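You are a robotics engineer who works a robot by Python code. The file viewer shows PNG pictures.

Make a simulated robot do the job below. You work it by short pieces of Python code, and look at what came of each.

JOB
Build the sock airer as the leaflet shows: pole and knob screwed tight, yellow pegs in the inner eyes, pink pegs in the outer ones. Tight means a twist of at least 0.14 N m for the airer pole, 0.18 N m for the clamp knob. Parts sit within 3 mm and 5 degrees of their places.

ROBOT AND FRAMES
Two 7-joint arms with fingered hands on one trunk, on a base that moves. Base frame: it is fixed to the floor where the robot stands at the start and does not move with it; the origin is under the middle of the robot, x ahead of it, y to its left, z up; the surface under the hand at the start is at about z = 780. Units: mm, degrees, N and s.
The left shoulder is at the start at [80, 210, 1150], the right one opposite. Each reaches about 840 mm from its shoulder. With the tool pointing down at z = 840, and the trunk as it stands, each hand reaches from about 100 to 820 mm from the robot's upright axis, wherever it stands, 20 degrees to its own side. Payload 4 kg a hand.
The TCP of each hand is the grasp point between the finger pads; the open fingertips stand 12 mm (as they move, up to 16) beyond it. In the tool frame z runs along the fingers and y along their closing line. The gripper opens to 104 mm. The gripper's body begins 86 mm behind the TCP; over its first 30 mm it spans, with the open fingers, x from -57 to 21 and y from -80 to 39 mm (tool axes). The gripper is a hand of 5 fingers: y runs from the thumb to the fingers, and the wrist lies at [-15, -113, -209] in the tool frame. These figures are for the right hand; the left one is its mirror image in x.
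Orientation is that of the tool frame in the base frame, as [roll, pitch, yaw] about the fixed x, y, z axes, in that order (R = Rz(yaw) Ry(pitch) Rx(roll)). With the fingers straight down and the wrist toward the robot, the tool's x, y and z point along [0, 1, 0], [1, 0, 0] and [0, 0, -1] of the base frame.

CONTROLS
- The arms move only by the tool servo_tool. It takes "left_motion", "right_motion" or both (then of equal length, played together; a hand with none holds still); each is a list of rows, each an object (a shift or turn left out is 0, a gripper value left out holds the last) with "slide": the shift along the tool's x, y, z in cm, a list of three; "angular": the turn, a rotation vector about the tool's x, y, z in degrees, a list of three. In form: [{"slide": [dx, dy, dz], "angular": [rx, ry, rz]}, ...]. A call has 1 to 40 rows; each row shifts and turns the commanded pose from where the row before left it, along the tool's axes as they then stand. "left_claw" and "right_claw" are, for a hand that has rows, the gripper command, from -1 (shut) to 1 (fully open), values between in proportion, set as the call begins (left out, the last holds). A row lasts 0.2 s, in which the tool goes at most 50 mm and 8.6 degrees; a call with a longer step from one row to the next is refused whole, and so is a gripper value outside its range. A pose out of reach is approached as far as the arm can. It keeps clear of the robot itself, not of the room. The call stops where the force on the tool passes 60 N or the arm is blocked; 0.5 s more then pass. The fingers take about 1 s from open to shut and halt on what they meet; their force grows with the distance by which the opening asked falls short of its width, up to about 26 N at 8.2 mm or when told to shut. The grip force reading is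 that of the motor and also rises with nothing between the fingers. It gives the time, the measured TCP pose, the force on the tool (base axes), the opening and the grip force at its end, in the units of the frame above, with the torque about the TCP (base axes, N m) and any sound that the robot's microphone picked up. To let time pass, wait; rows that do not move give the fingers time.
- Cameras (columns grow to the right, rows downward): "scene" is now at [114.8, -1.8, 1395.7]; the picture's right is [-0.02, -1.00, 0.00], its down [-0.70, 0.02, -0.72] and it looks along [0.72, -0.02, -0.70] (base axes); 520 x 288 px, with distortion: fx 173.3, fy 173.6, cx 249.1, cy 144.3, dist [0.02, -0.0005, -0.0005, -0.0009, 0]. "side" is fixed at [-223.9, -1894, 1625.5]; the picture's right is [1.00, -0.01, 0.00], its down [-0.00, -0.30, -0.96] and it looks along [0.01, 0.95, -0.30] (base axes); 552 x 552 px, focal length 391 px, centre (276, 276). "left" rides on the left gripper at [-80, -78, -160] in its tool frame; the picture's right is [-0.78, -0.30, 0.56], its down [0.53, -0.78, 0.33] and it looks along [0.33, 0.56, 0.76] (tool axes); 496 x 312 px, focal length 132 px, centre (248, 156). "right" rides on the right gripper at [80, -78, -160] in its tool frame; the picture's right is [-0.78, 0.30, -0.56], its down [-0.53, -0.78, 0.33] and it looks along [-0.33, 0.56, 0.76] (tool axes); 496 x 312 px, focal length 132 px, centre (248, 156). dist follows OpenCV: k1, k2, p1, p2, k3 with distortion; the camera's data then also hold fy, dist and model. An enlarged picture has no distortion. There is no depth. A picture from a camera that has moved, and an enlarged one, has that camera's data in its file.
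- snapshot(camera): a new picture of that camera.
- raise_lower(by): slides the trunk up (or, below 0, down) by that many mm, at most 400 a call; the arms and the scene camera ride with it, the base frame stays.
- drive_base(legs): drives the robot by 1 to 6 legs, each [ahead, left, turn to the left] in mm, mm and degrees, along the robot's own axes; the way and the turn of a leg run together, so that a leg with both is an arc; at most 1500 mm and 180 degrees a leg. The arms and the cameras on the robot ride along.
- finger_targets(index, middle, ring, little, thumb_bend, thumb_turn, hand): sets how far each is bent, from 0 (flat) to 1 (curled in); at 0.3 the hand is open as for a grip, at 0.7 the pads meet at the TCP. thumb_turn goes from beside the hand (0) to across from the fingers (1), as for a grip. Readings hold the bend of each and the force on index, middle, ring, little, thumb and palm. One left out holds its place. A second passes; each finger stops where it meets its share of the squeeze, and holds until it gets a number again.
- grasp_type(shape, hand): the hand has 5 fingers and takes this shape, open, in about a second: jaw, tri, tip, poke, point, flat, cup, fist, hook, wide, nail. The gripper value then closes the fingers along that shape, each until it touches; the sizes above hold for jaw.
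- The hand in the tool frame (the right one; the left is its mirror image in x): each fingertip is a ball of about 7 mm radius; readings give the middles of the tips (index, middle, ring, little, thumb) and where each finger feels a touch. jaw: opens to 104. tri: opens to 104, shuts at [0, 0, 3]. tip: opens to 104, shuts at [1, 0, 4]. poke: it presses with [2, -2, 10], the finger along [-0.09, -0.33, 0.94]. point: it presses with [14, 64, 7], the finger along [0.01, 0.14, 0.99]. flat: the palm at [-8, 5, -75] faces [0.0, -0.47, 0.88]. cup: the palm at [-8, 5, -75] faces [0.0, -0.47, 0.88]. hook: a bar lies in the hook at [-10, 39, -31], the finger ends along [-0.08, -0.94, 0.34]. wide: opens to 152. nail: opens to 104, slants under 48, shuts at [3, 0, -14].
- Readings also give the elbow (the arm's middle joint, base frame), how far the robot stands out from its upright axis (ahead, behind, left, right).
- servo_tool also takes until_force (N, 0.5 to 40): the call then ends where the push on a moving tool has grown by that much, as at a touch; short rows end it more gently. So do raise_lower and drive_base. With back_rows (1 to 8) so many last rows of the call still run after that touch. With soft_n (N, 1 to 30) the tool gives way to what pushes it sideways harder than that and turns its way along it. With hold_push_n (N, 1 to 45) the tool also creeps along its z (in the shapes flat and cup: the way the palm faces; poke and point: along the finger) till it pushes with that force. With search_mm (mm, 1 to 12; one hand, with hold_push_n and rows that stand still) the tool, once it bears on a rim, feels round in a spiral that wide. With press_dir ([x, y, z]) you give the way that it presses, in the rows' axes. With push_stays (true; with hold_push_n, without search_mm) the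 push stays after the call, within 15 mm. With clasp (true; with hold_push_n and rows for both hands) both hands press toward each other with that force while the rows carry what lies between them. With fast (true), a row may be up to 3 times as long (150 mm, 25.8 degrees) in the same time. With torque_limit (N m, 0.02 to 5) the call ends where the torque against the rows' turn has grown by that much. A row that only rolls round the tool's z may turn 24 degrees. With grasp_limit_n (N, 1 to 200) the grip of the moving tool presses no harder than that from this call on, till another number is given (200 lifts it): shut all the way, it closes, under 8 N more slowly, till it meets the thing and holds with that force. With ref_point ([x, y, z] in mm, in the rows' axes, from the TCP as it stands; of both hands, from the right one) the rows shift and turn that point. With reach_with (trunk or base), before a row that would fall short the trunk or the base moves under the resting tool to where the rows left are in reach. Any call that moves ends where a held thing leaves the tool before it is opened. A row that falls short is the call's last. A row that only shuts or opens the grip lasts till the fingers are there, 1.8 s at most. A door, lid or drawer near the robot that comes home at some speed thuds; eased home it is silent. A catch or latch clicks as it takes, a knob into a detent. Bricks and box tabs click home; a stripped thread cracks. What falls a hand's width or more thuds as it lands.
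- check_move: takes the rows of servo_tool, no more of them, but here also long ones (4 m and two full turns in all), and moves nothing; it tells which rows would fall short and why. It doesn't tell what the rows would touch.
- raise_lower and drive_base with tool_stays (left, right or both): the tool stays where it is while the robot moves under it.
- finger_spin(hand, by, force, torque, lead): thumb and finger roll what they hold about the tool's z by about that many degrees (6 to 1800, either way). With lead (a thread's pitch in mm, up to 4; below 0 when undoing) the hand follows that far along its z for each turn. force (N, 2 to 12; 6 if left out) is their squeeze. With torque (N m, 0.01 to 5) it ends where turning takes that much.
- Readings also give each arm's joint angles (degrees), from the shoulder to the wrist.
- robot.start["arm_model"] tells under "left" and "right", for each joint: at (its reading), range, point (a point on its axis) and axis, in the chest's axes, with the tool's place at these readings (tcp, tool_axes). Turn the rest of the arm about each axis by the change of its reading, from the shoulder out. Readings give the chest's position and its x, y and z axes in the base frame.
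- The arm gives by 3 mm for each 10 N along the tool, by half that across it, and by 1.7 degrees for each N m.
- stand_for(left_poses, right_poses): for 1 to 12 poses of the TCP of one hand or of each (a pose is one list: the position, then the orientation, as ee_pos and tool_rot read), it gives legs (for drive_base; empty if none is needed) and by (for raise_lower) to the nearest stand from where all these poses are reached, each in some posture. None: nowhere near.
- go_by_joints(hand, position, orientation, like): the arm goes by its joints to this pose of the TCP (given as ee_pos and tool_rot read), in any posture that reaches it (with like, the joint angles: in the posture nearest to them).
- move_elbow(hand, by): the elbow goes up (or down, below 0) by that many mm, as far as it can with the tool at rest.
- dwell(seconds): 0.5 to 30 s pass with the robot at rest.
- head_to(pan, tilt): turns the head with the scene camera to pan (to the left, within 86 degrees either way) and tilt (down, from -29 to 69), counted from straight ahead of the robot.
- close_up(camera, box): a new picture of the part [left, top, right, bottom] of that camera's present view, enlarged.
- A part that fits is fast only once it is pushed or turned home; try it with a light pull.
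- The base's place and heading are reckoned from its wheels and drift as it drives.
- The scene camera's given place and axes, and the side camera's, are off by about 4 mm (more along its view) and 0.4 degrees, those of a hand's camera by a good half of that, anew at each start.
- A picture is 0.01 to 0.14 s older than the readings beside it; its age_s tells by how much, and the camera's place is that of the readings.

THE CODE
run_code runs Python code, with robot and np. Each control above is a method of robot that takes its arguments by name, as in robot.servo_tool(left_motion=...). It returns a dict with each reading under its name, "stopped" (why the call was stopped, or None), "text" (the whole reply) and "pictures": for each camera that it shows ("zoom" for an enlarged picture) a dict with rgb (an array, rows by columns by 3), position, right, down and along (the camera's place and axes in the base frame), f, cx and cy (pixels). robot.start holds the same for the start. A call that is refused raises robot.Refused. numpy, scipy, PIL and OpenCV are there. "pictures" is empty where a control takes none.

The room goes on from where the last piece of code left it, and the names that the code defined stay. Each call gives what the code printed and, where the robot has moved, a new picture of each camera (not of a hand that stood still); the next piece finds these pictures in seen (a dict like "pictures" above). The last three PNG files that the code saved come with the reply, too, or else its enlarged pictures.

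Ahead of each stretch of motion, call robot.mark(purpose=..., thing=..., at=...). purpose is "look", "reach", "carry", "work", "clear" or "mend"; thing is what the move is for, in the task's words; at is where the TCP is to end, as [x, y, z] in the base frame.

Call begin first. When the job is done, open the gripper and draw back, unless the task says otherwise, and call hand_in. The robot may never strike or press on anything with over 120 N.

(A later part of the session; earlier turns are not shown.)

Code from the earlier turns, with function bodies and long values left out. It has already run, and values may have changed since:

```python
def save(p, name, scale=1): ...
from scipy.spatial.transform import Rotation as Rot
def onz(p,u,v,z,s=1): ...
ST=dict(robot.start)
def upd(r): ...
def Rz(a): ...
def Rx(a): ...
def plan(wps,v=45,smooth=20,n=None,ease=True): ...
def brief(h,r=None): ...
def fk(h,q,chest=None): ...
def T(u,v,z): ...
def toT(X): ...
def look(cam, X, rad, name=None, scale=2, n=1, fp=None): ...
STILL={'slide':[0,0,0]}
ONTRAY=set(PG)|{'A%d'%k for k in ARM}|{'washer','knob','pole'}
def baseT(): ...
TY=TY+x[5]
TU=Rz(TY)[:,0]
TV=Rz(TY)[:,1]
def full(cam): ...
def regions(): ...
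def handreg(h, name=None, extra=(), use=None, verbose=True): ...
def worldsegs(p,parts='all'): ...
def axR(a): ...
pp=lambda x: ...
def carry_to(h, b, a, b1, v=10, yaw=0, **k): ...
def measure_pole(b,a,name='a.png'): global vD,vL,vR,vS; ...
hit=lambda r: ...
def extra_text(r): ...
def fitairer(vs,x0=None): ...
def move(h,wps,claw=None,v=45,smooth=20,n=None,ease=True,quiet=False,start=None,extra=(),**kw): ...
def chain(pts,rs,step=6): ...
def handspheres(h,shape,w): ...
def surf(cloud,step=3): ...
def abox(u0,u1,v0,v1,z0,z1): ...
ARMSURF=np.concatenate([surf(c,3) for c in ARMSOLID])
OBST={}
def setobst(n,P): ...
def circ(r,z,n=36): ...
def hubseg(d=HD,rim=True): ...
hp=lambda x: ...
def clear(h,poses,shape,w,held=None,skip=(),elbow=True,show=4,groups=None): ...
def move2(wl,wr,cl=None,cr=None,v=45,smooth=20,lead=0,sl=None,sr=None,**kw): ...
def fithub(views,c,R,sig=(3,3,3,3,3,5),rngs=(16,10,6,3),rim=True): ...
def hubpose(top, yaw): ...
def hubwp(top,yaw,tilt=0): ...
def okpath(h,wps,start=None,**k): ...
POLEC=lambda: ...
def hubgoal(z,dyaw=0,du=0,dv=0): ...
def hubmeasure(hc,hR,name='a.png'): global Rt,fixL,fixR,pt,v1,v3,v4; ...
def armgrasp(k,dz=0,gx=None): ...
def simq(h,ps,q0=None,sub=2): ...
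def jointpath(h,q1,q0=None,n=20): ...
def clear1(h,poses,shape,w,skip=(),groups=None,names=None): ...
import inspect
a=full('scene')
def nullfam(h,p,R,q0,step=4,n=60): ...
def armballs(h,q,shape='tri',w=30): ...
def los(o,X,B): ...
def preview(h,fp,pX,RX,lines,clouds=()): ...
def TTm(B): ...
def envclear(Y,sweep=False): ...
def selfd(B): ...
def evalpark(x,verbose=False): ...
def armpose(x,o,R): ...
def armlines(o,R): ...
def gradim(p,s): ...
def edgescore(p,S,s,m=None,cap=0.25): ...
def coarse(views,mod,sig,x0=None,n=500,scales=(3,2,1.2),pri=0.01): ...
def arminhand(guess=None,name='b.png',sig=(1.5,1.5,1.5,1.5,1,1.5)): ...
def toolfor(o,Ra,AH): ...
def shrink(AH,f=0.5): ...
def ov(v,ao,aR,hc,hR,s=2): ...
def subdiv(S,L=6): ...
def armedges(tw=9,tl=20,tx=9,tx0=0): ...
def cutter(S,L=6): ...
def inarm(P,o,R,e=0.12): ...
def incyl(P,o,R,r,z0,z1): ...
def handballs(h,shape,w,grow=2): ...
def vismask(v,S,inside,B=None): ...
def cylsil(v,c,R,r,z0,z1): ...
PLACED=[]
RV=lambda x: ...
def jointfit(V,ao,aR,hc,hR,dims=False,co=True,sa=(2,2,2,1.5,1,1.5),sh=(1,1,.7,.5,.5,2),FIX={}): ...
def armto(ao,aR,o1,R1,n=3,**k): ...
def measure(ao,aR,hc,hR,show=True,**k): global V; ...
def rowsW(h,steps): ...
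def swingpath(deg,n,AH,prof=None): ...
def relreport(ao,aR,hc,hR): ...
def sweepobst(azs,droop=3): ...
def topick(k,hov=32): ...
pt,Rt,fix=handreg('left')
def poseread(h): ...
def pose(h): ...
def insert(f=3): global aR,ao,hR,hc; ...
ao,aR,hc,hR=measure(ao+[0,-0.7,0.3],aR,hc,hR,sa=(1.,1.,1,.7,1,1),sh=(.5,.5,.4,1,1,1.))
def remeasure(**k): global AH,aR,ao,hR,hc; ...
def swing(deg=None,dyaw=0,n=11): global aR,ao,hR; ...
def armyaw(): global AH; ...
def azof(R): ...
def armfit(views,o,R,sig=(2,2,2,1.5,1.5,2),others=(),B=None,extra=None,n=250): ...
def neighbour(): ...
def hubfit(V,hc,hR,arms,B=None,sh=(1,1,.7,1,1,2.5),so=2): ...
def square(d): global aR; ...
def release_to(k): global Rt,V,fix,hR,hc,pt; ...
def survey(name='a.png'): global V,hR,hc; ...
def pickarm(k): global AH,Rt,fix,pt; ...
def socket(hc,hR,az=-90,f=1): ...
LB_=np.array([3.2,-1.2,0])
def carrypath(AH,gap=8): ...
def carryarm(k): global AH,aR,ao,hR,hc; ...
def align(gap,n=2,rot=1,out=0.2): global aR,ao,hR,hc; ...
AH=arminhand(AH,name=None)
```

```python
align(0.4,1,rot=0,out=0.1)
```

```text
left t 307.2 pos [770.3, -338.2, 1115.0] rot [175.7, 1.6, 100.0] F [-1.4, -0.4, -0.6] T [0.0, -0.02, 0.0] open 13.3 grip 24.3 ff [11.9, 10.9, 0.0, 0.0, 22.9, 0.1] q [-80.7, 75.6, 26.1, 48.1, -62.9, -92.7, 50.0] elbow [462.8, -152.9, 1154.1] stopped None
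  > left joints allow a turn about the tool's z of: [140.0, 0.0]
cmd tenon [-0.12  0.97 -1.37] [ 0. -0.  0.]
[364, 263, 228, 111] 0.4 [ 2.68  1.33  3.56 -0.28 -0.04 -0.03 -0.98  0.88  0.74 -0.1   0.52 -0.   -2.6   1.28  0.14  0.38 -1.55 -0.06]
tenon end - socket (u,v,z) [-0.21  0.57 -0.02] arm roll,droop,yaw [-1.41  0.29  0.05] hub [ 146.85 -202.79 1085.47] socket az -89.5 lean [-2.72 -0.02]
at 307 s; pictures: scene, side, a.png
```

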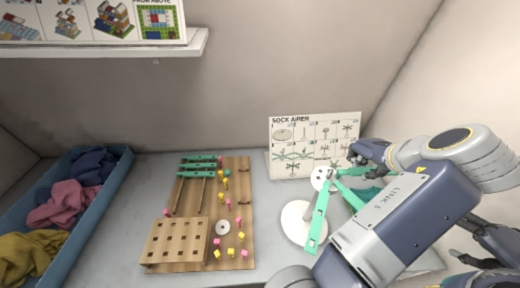

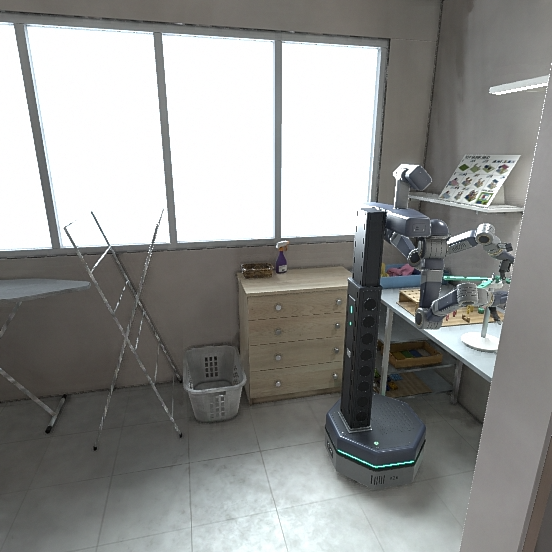

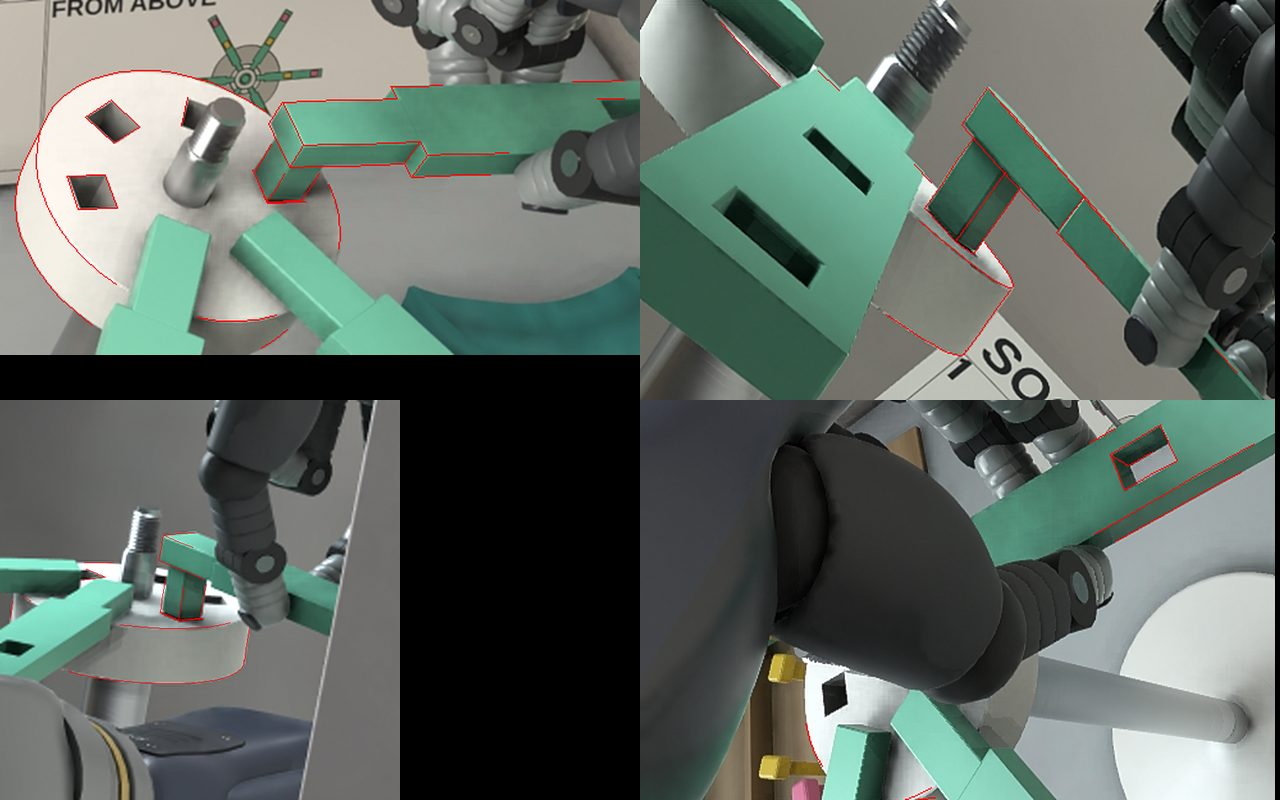

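```python
def insert(f=1.6,out=0.3,depth=20.2):
    s,Rs=socket(hc,hR); tip=ao+aR@[0,0,-30]; d=Rs.T@(s-tip); gap=-d[2]; W=lambda x,y,z:Rz(-TY)@Rs@[x,y,z]; L=gap+depth
    z0=max(gap-0.3,0); steps=[W(d[0]+out,d[1],-z0)]; L-=z0
    steps+=[W(o_,0,-L*k) for k,o_ in zip((0.06,0.12,0.2,0.25,0.24,0.13),(.1,.1,.1,0,0,0))]
    pb=pose('left')[0]; r=upd(robot.servo_tool(left_motion=rowsW('left',steps),until_force=f)); brief('left')
    print('moved',Rz(-TY)@(pose('left')[0]-pb)); remeasure(sh=(.5,.5,.4,1,1,1.5))
insert()
```

```text
left t 309.1 pos [772.6, -337.9, 1096.0] rot [175.7, 1.6, 100.0] F [0.1, 0.2, -0.5] T [0.03, -0.05, 0.02] open 13.9 grip 23.8 ff [12.8, 10.3, 0.1, 0.2, 23.2, 0.0] q [-80.5, 73.4, 26.3, 48.1, -62.2, -91.1, 51.3] elbow [464.3, -148.1, 1145.3] stopped None
moved [  3.06  -1.65 -20.4 ]
arm in tool [57.92 -2.47 -2.07] at grip [-1.88 -1.16  4.77] rot [ 1.28  1.75 -1.38] {'n': [409], 'med': 0.19, 'sd': array([0.14, 0.38, 0.75, 0.31, 0.63, 0.31])}
[338, 148, 143, 97] 0.26 [ 0.29 -0.25  4.15  0.08 -0.55 -0.11 -0.6   1.56  0.42  0.11  0.12  0.04 -2.29  1.73 -0.43  0.05  0.01 -0.12]
tenon end - socket (u,v,z) [  1.58  -0.53 -20.14] arm roll,droop,yaw [0.72 0.08 1.58] hub [ 146.83 -202.76 1085.47] socket az -89.7 lean [-2.46 -0.16]
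at 309 s; pictures: scene, left, side, a.png
```

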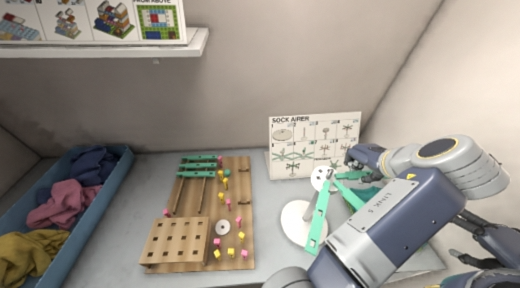

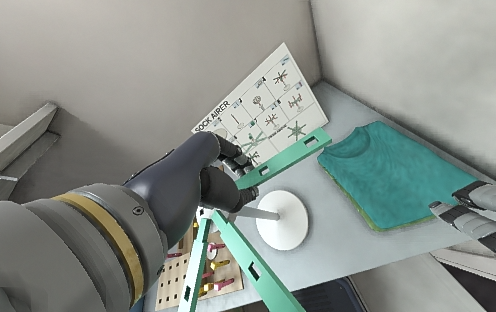

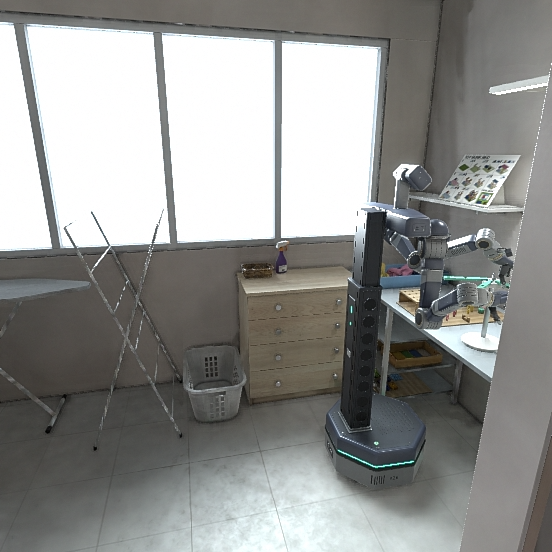

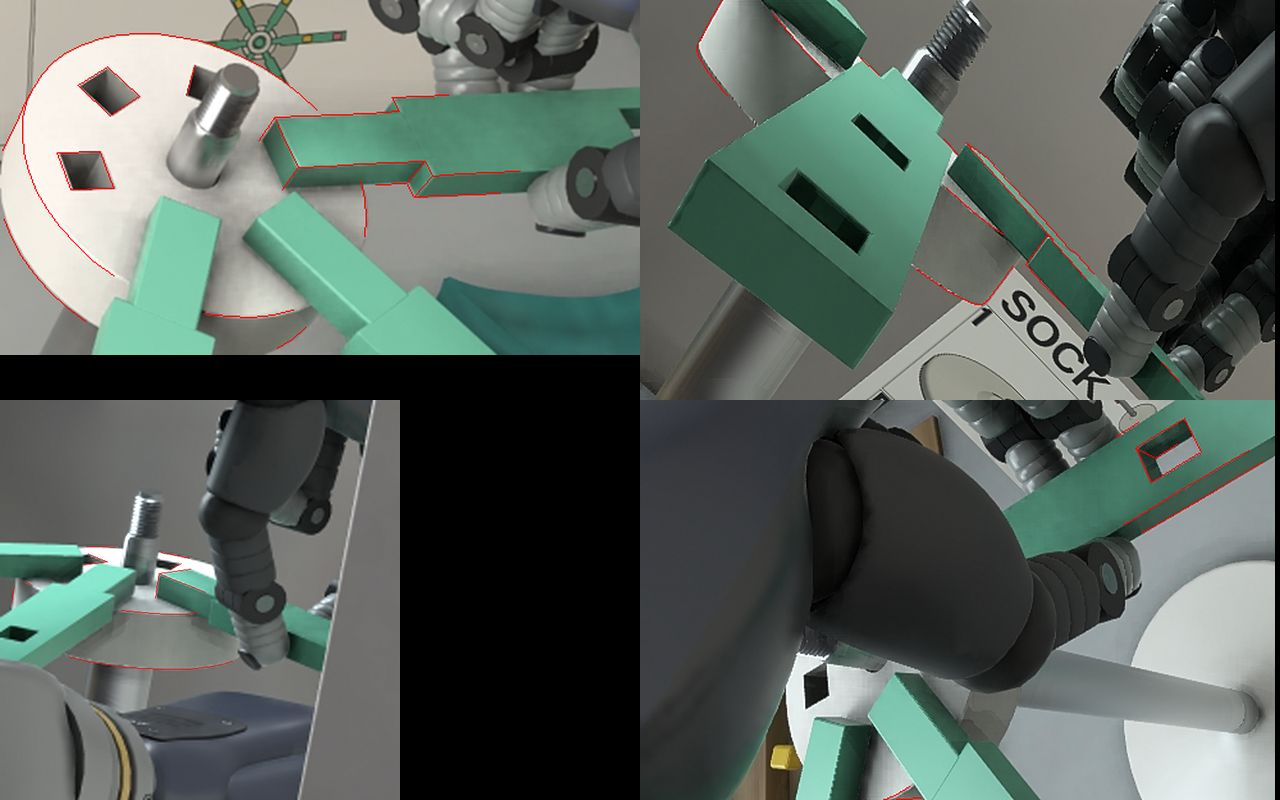

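```python
swing(dyaw=0); armyaw(); ang=neighbour()
```

```text
left t 312.3 pos [692.6, -312.0, 1094.8] rot [175.8, 1.4, 39.7] F [1.8, 1.2, 0.4] T [0.01, -0.02, 0.04] open 13.9 grip 23.7 ff [11.3, 12.1, 0.0, 0.0, 24.2, 0.0] q [-84.4, 58.1, 32.4, 87.6, -22.8, -95.1, -15.7] elbow [433.7, -117.2, 1076.3] stopped None
  > left joints allow a turn about the tool's z of: [120.0, -30.0]
axis [ 144.57 -201.91 1085.32] -60.340234337776536
arm in tool [58.1  -0.54 -2.15] at grip [-1.68 -1.26  4.96] rot [1.79 2.03 0.51] {'n': [397], 'med': 0.23, 'sd': array([0.11, 0.37, 0.77, 0.36, 0.54, 0.27])}
held arm az -150.56367003484635
neighbour az 151.63279761611278 held -150.56367003484635 angle 57.80353234904089 {'n': [251], 'med': 0.05, 'sd': array([0.23, 0.34, 0.55, 0.43, 0.68, 0.36])}
at 312 s; pictures: scene, left, side, b.png
```

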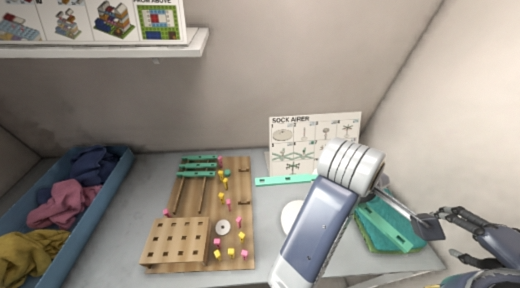

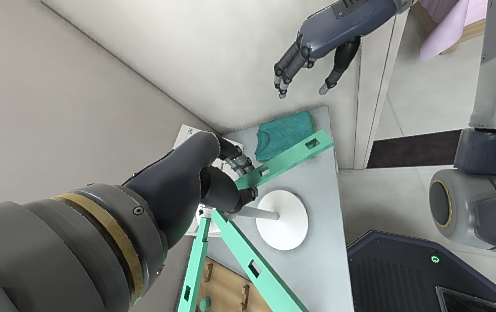

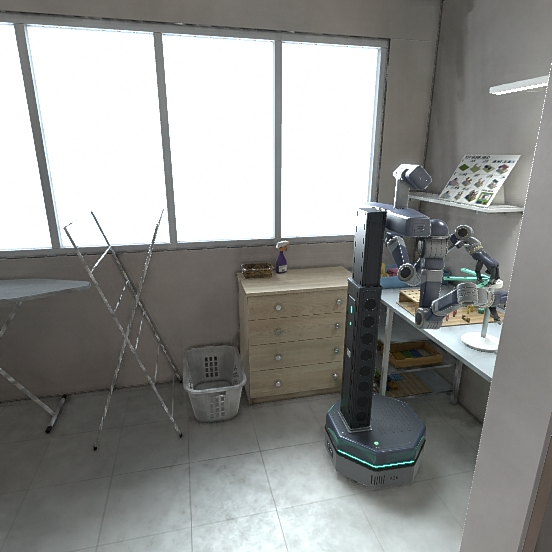

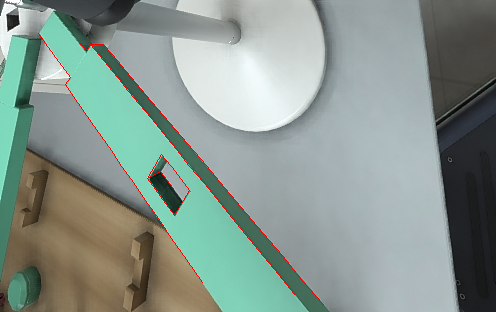

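```python
square(3.0)
```

```text
left t 313.2 pos [693.6, -314.4, 1095.3] rot [175.5, 1.6, 42.7] F [0.6, 1.5, 0.0] T [0.02, -0.02, 0.04] open 13.9 grip 24.1 ff [11.2, 12.3, 0.0, 0.1, 24.0, 0.0] q [-84.8, 58.1, 31.9, 87.1, -24.8, -94.1, -12.7] elbow [433.6, -118.7, 1074.8] stopped None
  > left joints allow a turn about the tool's z of: [120.0, -30.0]
arm in tool [58.3  -0.73 -2.41] at grip [-1.46 -1.85  4.82] rot [1.97 2.15 0.87] {'n': [412], 'med': 0.21, 'sd': array([0.1 , 0.36, 0.75, 0.34, 0.52, 0.25])}
held arm az -147.90288013729116
neighbour az 152.30543268292288 held -147.90288013729116 angle 59.79168717978598 {'n': [236], 'med': 0.05, 'sd': array([0.23, 0.37, 0.56, 0.46, 0.63, 0.36])}
at 313 s; pictures: scene, side, b.png
```

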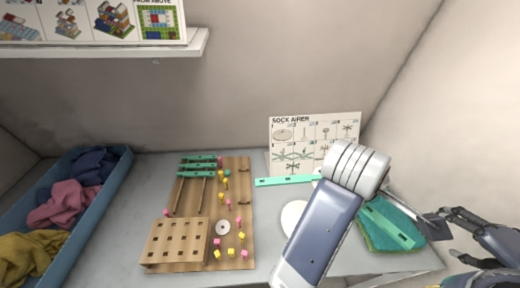

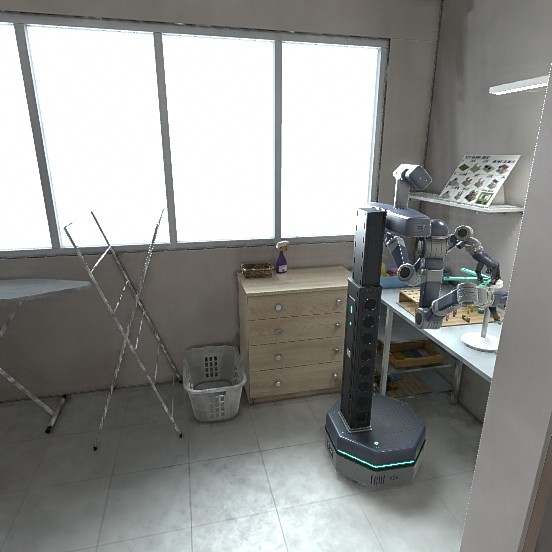

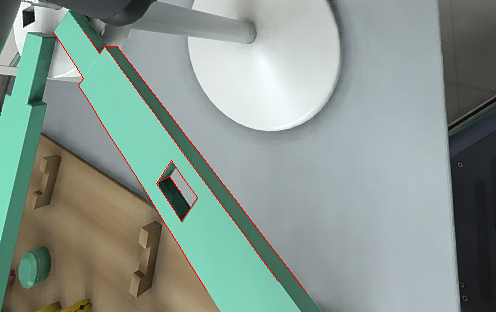

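```python
Q=Rz(2.2); PLACED[:]=[(hc+Q@(o-hc),Q@R_) for o,R_ in PLACED]; ao,aR,hR=hc+Q@(ao-hc),Q@aR,Q@hR
sweepobst([92,152,-148])
def linkclear(q,h='left',names=('placed',)):
    pts=fk(h,q)[2]; c=TTm(np.array(chain([pts[5],pts[3],pts[1]],[48,62,55],20))); return min((OBST[n].query(c[:,:3])[0]-c[:,3]).min() for n in names)
def elbowreport(wps,start=None,q0=None,step=2,names=('placed',),h='left'):
    ps=plan([start or pose(h)]+wps,smooth=25); o=simq(h,ps,q0)
    for i in range(0,len(o),step):
        F=nullfam(h,*ps[i+1],o[i][0],step=6,n=7); cl=[round(linkclear(q,h,names)) for q in F]
        print(i,np.round(toT(ps[i+1][0])),np.round(o[i][0]),np.round(o[i][2]),round(linkclear(o[i][0],h,names)),cl[::2])
    return o
o=elbowreport(topick(4))
for k in (5,6): print(okpath('left',topick(k)+[armgrasp(k)],smooth=25))
save(a,'a.png',0.3)
```

```text
0 [  74. -246. 1109.] [-84.  60.  31.  87. -25. -96. -13.] [-146.  -18. 1083.] 49 [31, 30, 34, 43, 55, 70, 86, 102]
2 [ 101. -191. 1148.] [ -80.   64.   31.   93.  -28. -105.  -17.] [-124.  -27. 1102.] 51 [45, 38, 38, 45, 58, 75, 95, 116]
4 [ 139. -110. 1146.] [ -74.   63.   32.  102.  -34. -111.  -18.] [-100.  -18. 1094.] 45 [46, 43, 49, 62, 81, 104]
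6 [ 178.  -29. 1143.] [ -66.   62.   33.  107.  -39. -114.  -21.] [ -67.   -6. 1092.] 39 [39, 38, 48, 69]
8 [ 217.   50. 1133.] [ -57.   62.   36.  108.  -42. -113.  -23.] [ -31.   12. 1091.] 49 [59, 40, 30, 35, 54]
10 [ 261.  110. 1082.] [ -50.   56.   44.  106.  -35. -104.  -25.] [ -18.   41. 1066.] 71 [95, 85, 77, 72, 66, 44, 32, 36]
12 [ 304.  166. 1027.] [-43.  51.  51. 100. -29. -94. -27.] [  -7.   69. 1048.] 75 [122, 108, 95, 81, 69, 62, 52, 45]
14 [346. 223. 971.] [-35.  49.  55.  89. -25. -82. -28.] [   9.   96. 1040.] 89 [149, 134, 117, 98, 80, 63, 51, 47]
16 [362. 270. 898.] [-28.  44.  59.  79. -18. -71. -33.] [   9.  124. 1024.] 117 [182, 166, 148, 128, 106, 84, 64, 48]
18 [364. 280. 850.] [-26.  41.  61.  74. -15. -64. -34.] [   1.  134. 1014.] 134 [195, 181, 164, 144, 122, 99, 76, 57]
(True, 21, 'every row is in reach')
(True, 21, 'every row is in reach')
at 313 s; pictures: scene, side, a.png
```

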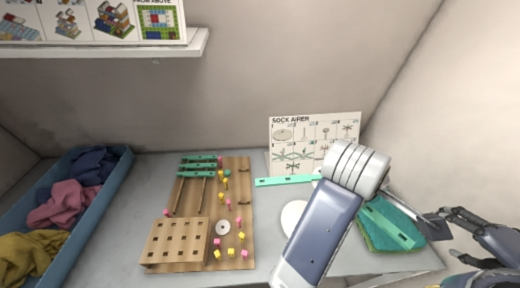

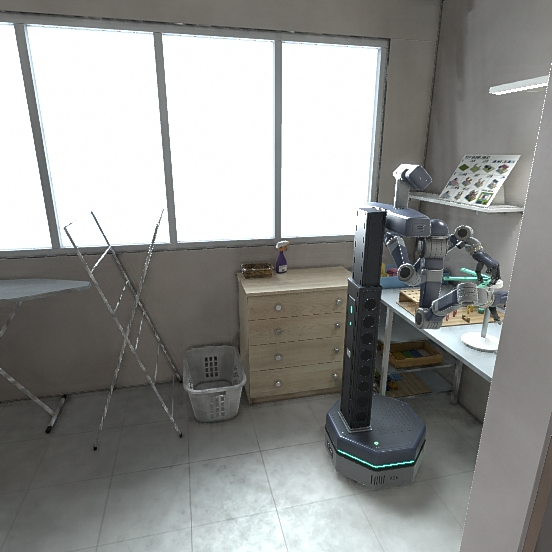

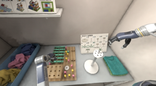

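```python
release_to(4); survey()
```

```text
open 35.9 [0.0, 0.1, 0.0, 0.0, 0.1, 0.1]
clear: [('placed', (12.9, 'fingers', 0)), ('A4', (21.0, 'indextip', 76)), ('pole', (21.4, 'fingers', 9)), ('A5', (24.3, 'indextip', 76)), ('rails', (33.0, 'fingers', 76))]
19 rows; err [1.04 0.85 0.6 ] [-0.    0.   -0.27]
left t 319.0 pos [889.1, 257.4, 852.0] rot [-180.0, 0.0, 99.6] F [-0.6, -0.4, -0.1] T [0.0, 0.01, 0.04] open 35.4 grip 0.1 ff [0.0, 0.0, 0.0, 0.0, 0.0, 0.0] q [-31.1, 50.8, 78.3, 73.6, -23.6, -60.7, -46.1] elbow [586.9, 18.6, 1053.6] stopped None
  > left joints allow a turn about the tool's z of: [90.0, -110.0]
elbow [  26.5    98.65 1053.6 ]
left true-read [ 2.55  1.23 -0.08] [-0.13 -0.25 -0.13] in tool [0.79 2.72 0.08] {'n': [416, 126], 'med': 0.28, 'sd': array([0.25, 0.2 , 0.4 , 0.17, 0.16, 0.12])}
[367.85 281.77 850.02]
hub [ 146.91 -202.83 1085.47] az -87.64937209269408 lean [-1.46  0.79] [161, 80, 197] 0.27
 arm 1 az 91.9 vs socket: roll,droop,yaw [-0.47  2.79 -0.4 ] origin [ 1.37  0.08 10.98] [378] 0.16
 arm 2 az 152.5 vs socket: roll,droop,yaw [2.44 2.46 0.09] origin [ 1.18 -0.38 10.58] [162] 0.3
 arm 3 az -148.1 vs socket: roll,droop,yaw [ 2.39  1.34 -0.59] origin [0.92 0.37 9.8 ] [240] 0.14
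at 319 s; pictures: scene, left, side, a.png
```

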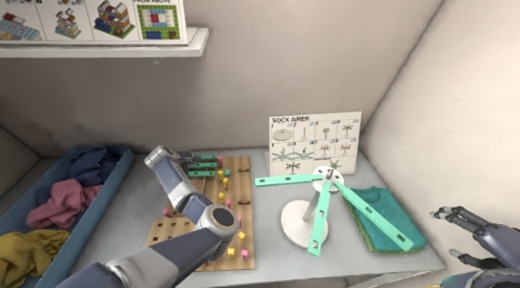

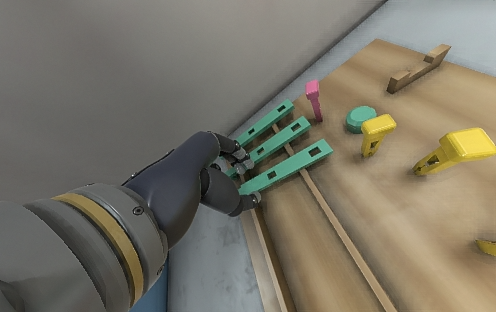

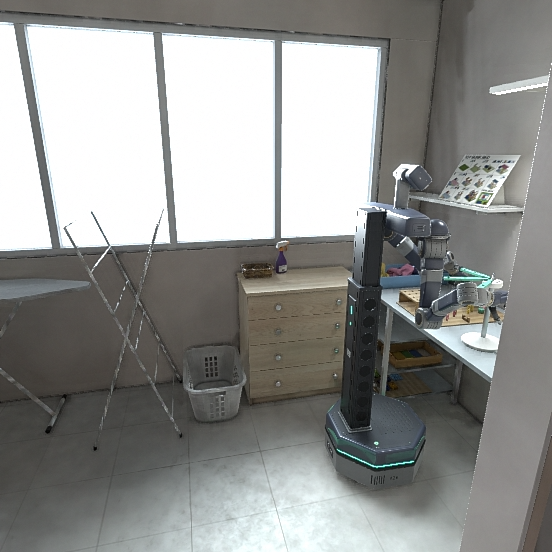

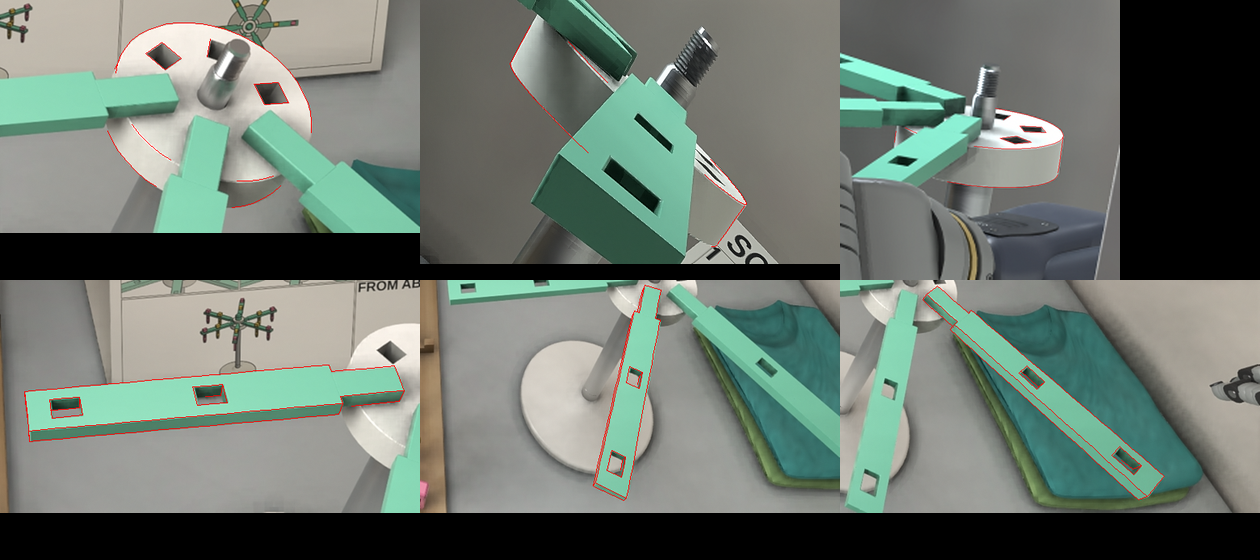

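```python
pickarm(4); carryarm(4); align(2.0,3)
```

```text
left to go [-0.14  0.95  2.35] F [0.7, -0.3, -0.1] [0.0, 0.1, 0.0, 0.0, 0.0, 0.1]
left t 322.3 pos [888.4, 257.0, 822.1] rot [180.0, 0.0, 100.2] F [0.1, 0.8, 2.1] T [0.03, -0.02, -0.01] open 13.5 grip 24.3 ff [12.2, 10.8, 0.0, 0.0, 22.4, 0.0] q [-30.9, 48.1, 78.9, 70.1, -21.6, -56.3, -45.6] elbow [577.9, 24.5, 1043.8] stopped None
[[-8.7, 8.0, 3.5], [9.1, 8.0, 3.4], None, None, [-0.6, -13.9, 3.1]]
arm in tool [60.06 -1.78  1.09] at grip [ 0.1  -2.86  6.39] rot [0.44 0.28 1.  ] {'n': [404], 'med': 0.1, 'sd': array([0.1 , 0.29, 0.65, 0.31, 0.6 , 0.27])}
clear: [('placed', (7.4, 'held', 103)), ('hub', (8.1, 'held', 103)), ('pole', (12.9, 'held', 101)), ('Y6', (22.5, 'held', 3)), ('A5', (31.6, 'indextip', 0))]
21 rows; err [ 42.42 506.11 -75.84] [ 0.76  2.12 -2.93]
left t 324.8 pos [816.4, 166.3, 1050.3] rot [-179.8, -0.1, 100.3] F [0.6, 0.3, 0.4] T [-0.02, 0.03, -0.01] open 0.0 grip 14.4 ff [0.1, 0.1, 0.0, 0.1, 0.1, 0.0] q [-47.4, 59.1, 60.4, 107.5, -39.8, -94.6, -34.8] elbow [569.0, -48.3, 1083.1] stopped stopped in row 9 (left hand): the held thing left the tool; the commanded pose is now the measured one
  > left joints allow a turn about the tool's z of: [160.0, -180.0]
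  > heard: thud
  > stopped in row 9 (left hand): the held thing left the tool; the commanded pose is now the measured one
arm in tool [57.37 -6.5  -4.19] at grip [-2.24 -4.66  4.07] rot [ 2.62  3.08 -2.05] {'n': [225], 'med': 0.93, 'sd': array([0.27, 0.79, 1.54, 0.82, 1.36, 0.7 ])}
[193, 22, 85] 0.32 [-0.78  1.08  3.9  -0.03  0.06 -0.   -0.61  0.76  0.3  -0.   -0.07  0.02  0.    0.    0.    0.    0.    0.  ]
tenon end - socket (u,v,z) [125.97 493.69 -60.97] arm roll,droop,yaw [-4.03  2.72  0.89] hub [ 146.72 -202.57 1085.48] socket az -87.7 lean [-1.66  1.08]
Traceback (most recent call last):
  File "code146", line 1, in <module>
    pickarm(4); carryarm(4); align(2.0,3)
                             ~~~~~^^^^^^^
  File "code138", line 5, in align
    armto(ao,aR,o1,R1,n=n); print('cmd tenon',Rz(-TY)@(tip1-t0),rv)
    ~~~~~^^^^^^^^^^^^^^^^^
  File "code113", line 4, in armto
    ps=[(p,R)]+pivot_path(p,R,p1,Q@R,ref,n); r=upd(robot.servo_tool(left_motion=torows(ps),**k)); brief('left'); extra_text(r); return r
                                                   ~~~~~~~~~~~~~~~~^^^^^^^^^^^^^^^^^^^^^^^^^^^^
Refused: row 1 steps farther than a row can; nothing moved
at 325 s; pictures: scene, left, side, b.png, a.png
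```

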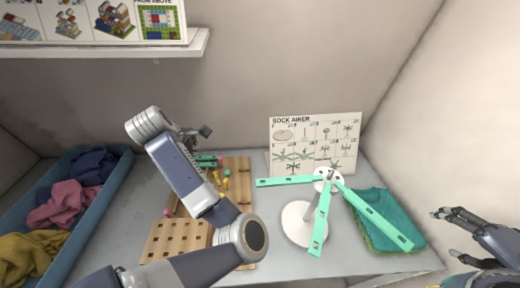

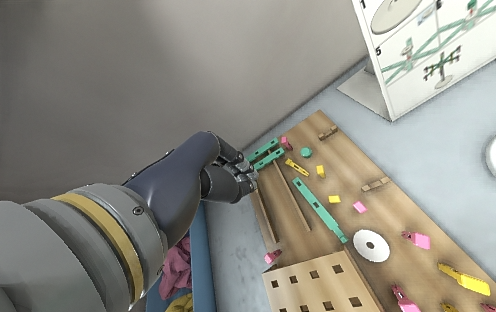

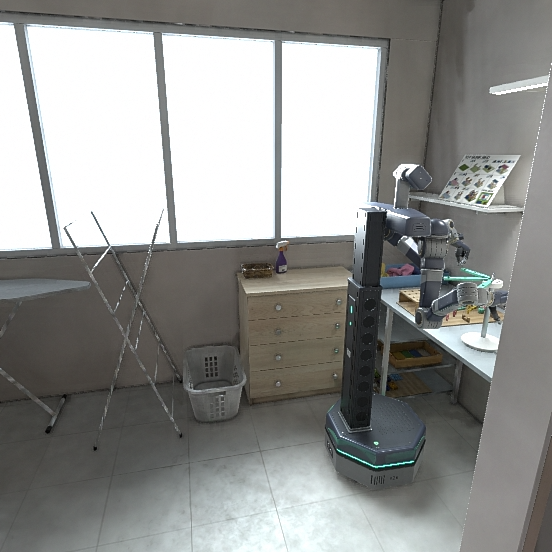

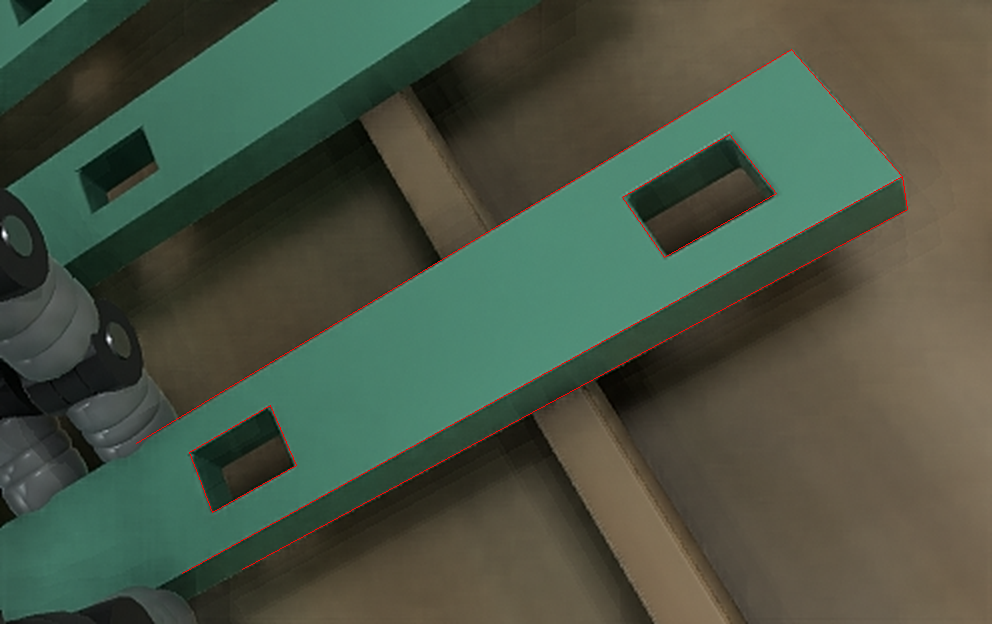

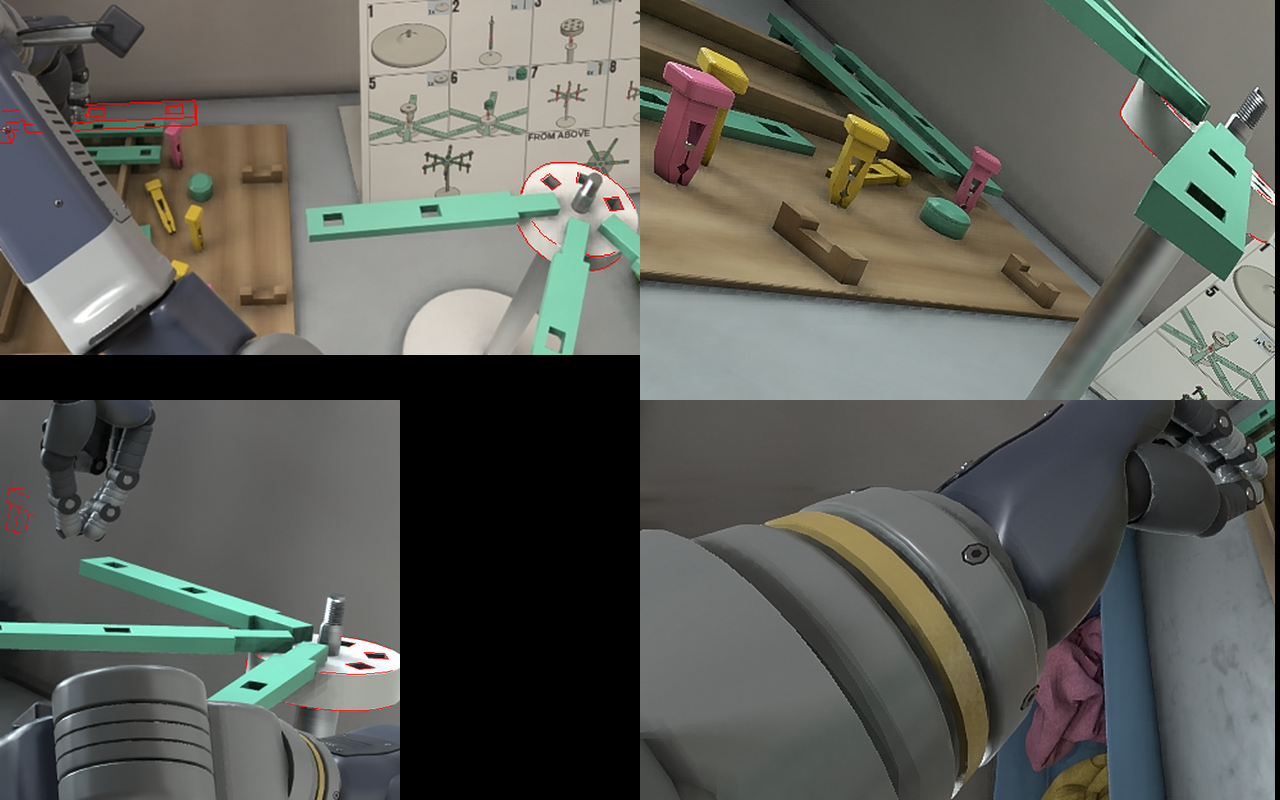

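```python
fp=full('left')
v1=look('left',[T(130,130,790),T(400,220,790),T(130,230,790),T(400,100,790)],15,n=3); save(v1,'a.png',2.2)
v2=look('scene',[T(130,130,790),T(420,220,790),T(130,230,790),T(420,80,790)],15,n=3); save(v2,'b.png',2)
v3=look('right',[T(130,130,790),T(420,220,790),T(130,230,790),T(420,80,790)],25,n=3); save(v3,'c.png',2.2)
print(toT(pose('left')[0]),ST['left_fingertips'])
```

```text
[ 277.86  204.87 1050.37] [[-8.7, 4.1, 5.0], [8.6, 4.3, 4.2], [24.9, -7.4, -56.7], [36.2, -7.3, -61.3], [0.4, -7.2, 3.0]]
at 325 s; pictures: a.png, b.png, c.png
```

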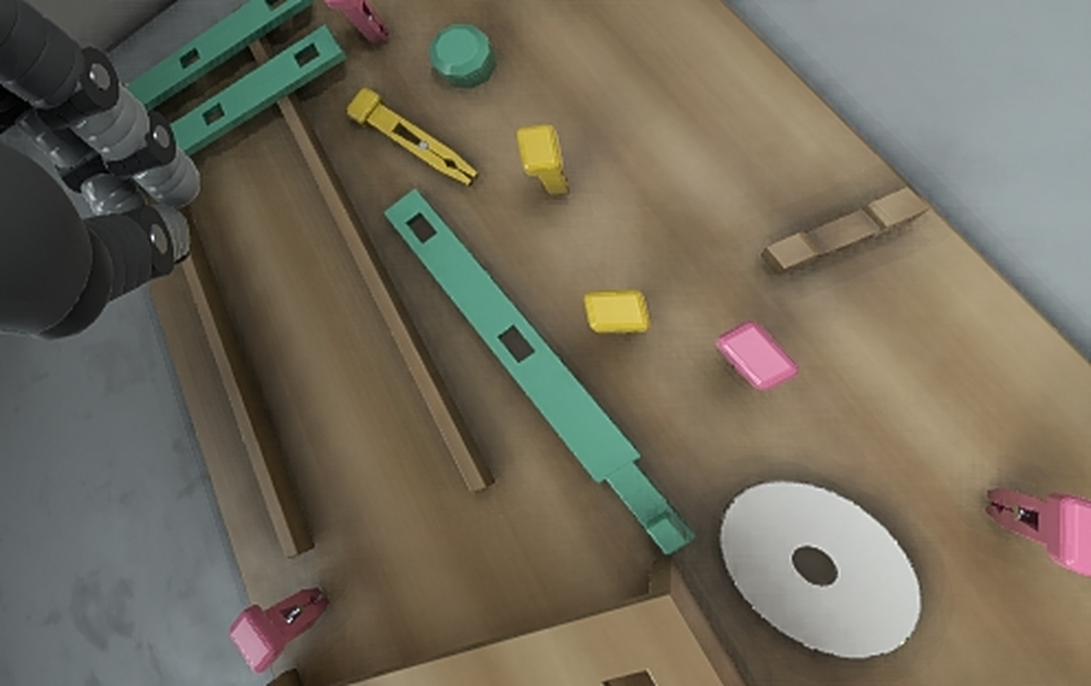

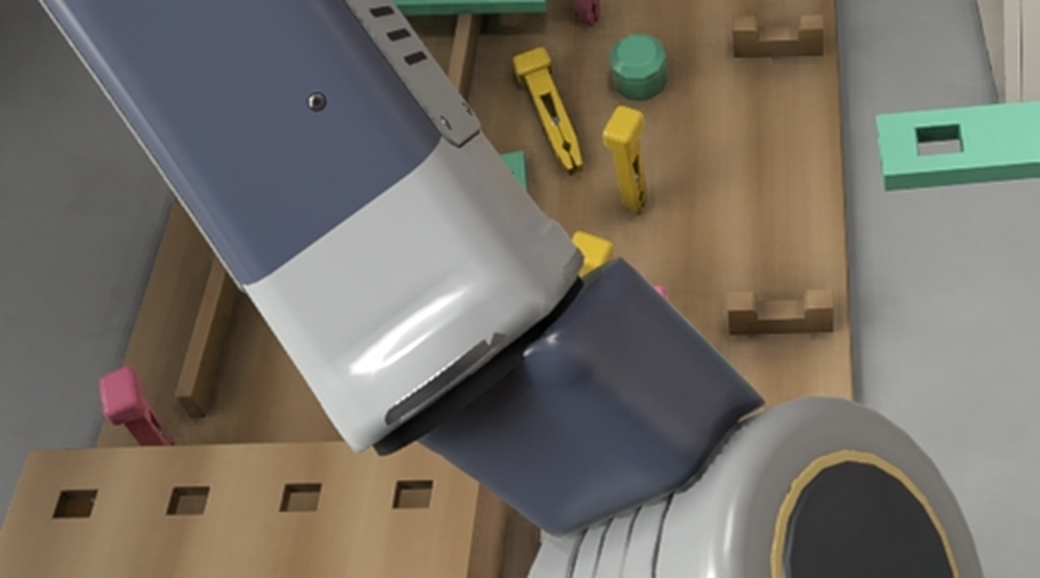

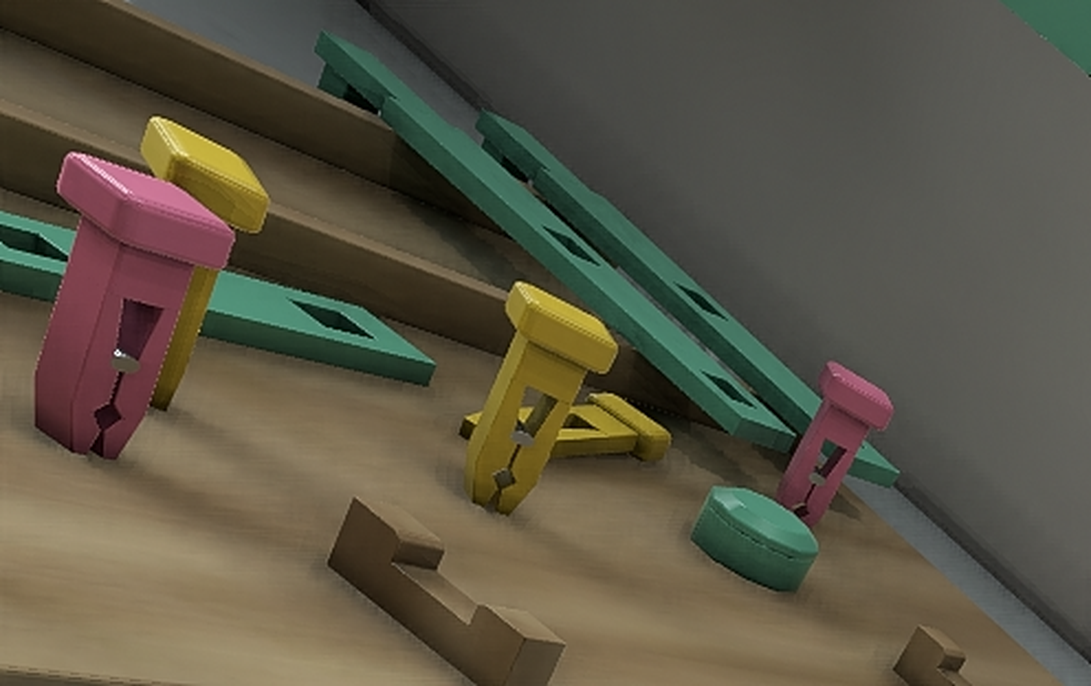

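```python
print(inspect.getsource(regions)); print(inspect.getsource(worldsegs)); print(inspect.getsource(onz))
ONTRAY.discard('Y6')
pt,Rt,fix=handreg('left','b.png'); v1['fix']=fix
k=2.2; P=lambda x,y,z:toT(onz(v1,np.array([x,y])/k,z))
print('tip corners',P(386,213,796),P(416,189,796),'shoulder',P(598,481,796),P(640,456,796),'peg head',P(362,103,801),'peg tip',P(470,176,794))
```

```text
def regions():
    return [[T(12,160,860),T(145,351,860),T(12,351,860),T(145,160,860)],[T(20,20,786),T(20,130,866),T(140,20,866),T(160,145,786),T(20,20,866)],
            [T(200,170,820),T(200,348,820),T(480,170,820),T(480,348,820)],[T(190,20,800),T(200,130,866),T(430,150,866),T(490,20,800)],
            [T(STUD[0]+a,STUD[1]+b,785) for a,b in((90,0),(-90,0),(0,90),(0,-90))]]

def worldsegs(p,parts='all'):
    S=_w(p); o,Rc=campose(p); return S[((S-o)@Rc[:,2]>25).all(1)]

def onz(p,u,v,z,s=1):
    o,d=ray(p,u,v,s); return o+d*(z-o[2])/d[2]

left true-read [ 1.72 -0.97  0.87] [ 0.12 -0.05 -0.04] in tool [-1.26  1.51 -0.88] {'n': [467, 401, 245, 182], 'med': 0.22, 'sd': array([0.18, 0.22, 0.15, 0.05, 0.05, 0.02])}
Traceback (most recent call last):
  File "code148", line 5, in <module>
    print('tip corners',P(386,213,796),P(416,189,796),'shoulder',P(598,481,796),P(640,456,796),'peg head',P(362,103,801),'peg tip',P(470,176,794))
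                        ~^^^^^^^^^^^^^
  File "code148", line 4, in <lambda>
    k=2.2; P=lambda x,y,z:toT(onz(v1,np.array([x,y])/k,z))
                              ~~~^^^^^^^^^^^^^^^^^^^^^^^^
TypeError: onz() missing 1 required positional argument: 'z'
at 325 s; pictures: b.png
```

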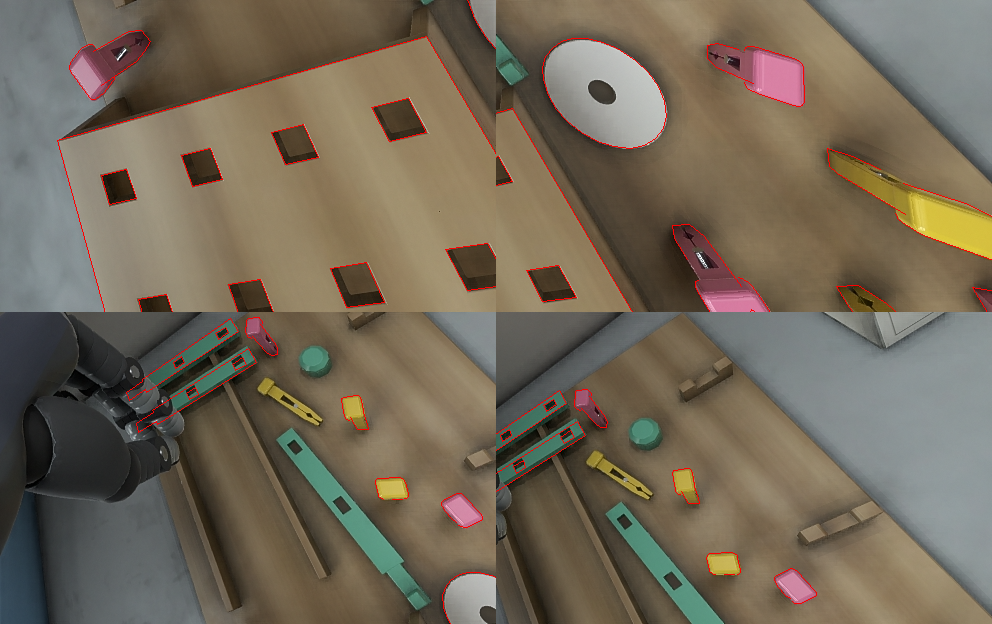

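```python
P=lambda x,y,z:toT(onz(v1,x,y,z,2.2))
tipc=(P(386,213,796)+P(416,189,796))/2; sh=(P(598,481,796)+P(640,456,796))/2; print(tipc,sh,'peg head',P(362,103,801),'peg tip',P(470,176,794))
d=tipc-sh; az4=np.degrees(np.arctan2(d[1],d[0])); R4=Rz(TY+az4)@Rx(180); o4=T(sh[0],sh[1],786)-R4@[24,0,0]
v3['fix']=np.zeros(6)
o4,R4,info,ims=armfit([v1],o4,R4,sig=(2,2,.5,.5,.5,1.5)); print('arm4 origin',toT(o4),'az',azof(R4),R4[2],info)
print('rail near: ',P(484,487,809.6),P(492,483,809.6),P(281,98,809.6),P(290,96,809.6),'far:',P(290,556,809.6),P(300,553,809.6))
RL=OBST['rails'].data; print(RL.min(0),RL.max(0),np.unique(np.round(RL[:,1])))
ims[0].resize((992,624)).save('a.png')
```

```text
[326.19 182.95 796.  ] [179.81 157.57 796.  ] peg head [386.73 173.95 801.  ] peg tip [321.42 144.72 794.  ]
arm4 origin [155.36 154.43 785.97] az 9.847588157078226 [ 0.   -0.05 -1.  ] {'n': [176], 'med': 0.1, 'sd': array([0.31, 0.29, 0.48, 1.82, 0.45, 0.18])}
rail near:  [190.4  211.06 809.6 ] [190.79 206.97 809.6 ] [413.48 214.25 809.6 ] [411.36 208.62 809.6 ] far: [190.93 314.9  809.6 ] [190.68 309.11 809.6 ]
[185.   8. 786.] [490.  315.5 809.5] [  8.  11.  13.  14.  16.  17.  19.  20.  21.  23.  24.  26.  29.  32.  34.  37.  40.  42.  43.  45.  46.  47.  49.  50.  52.  53.  55.  58. 202. 203. 204.
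 205. 206. 207. 208. 209. 210. 308. 310. 311. 312. 313. 314. 315. 316.]
at 325 s; pictures: a.png
```

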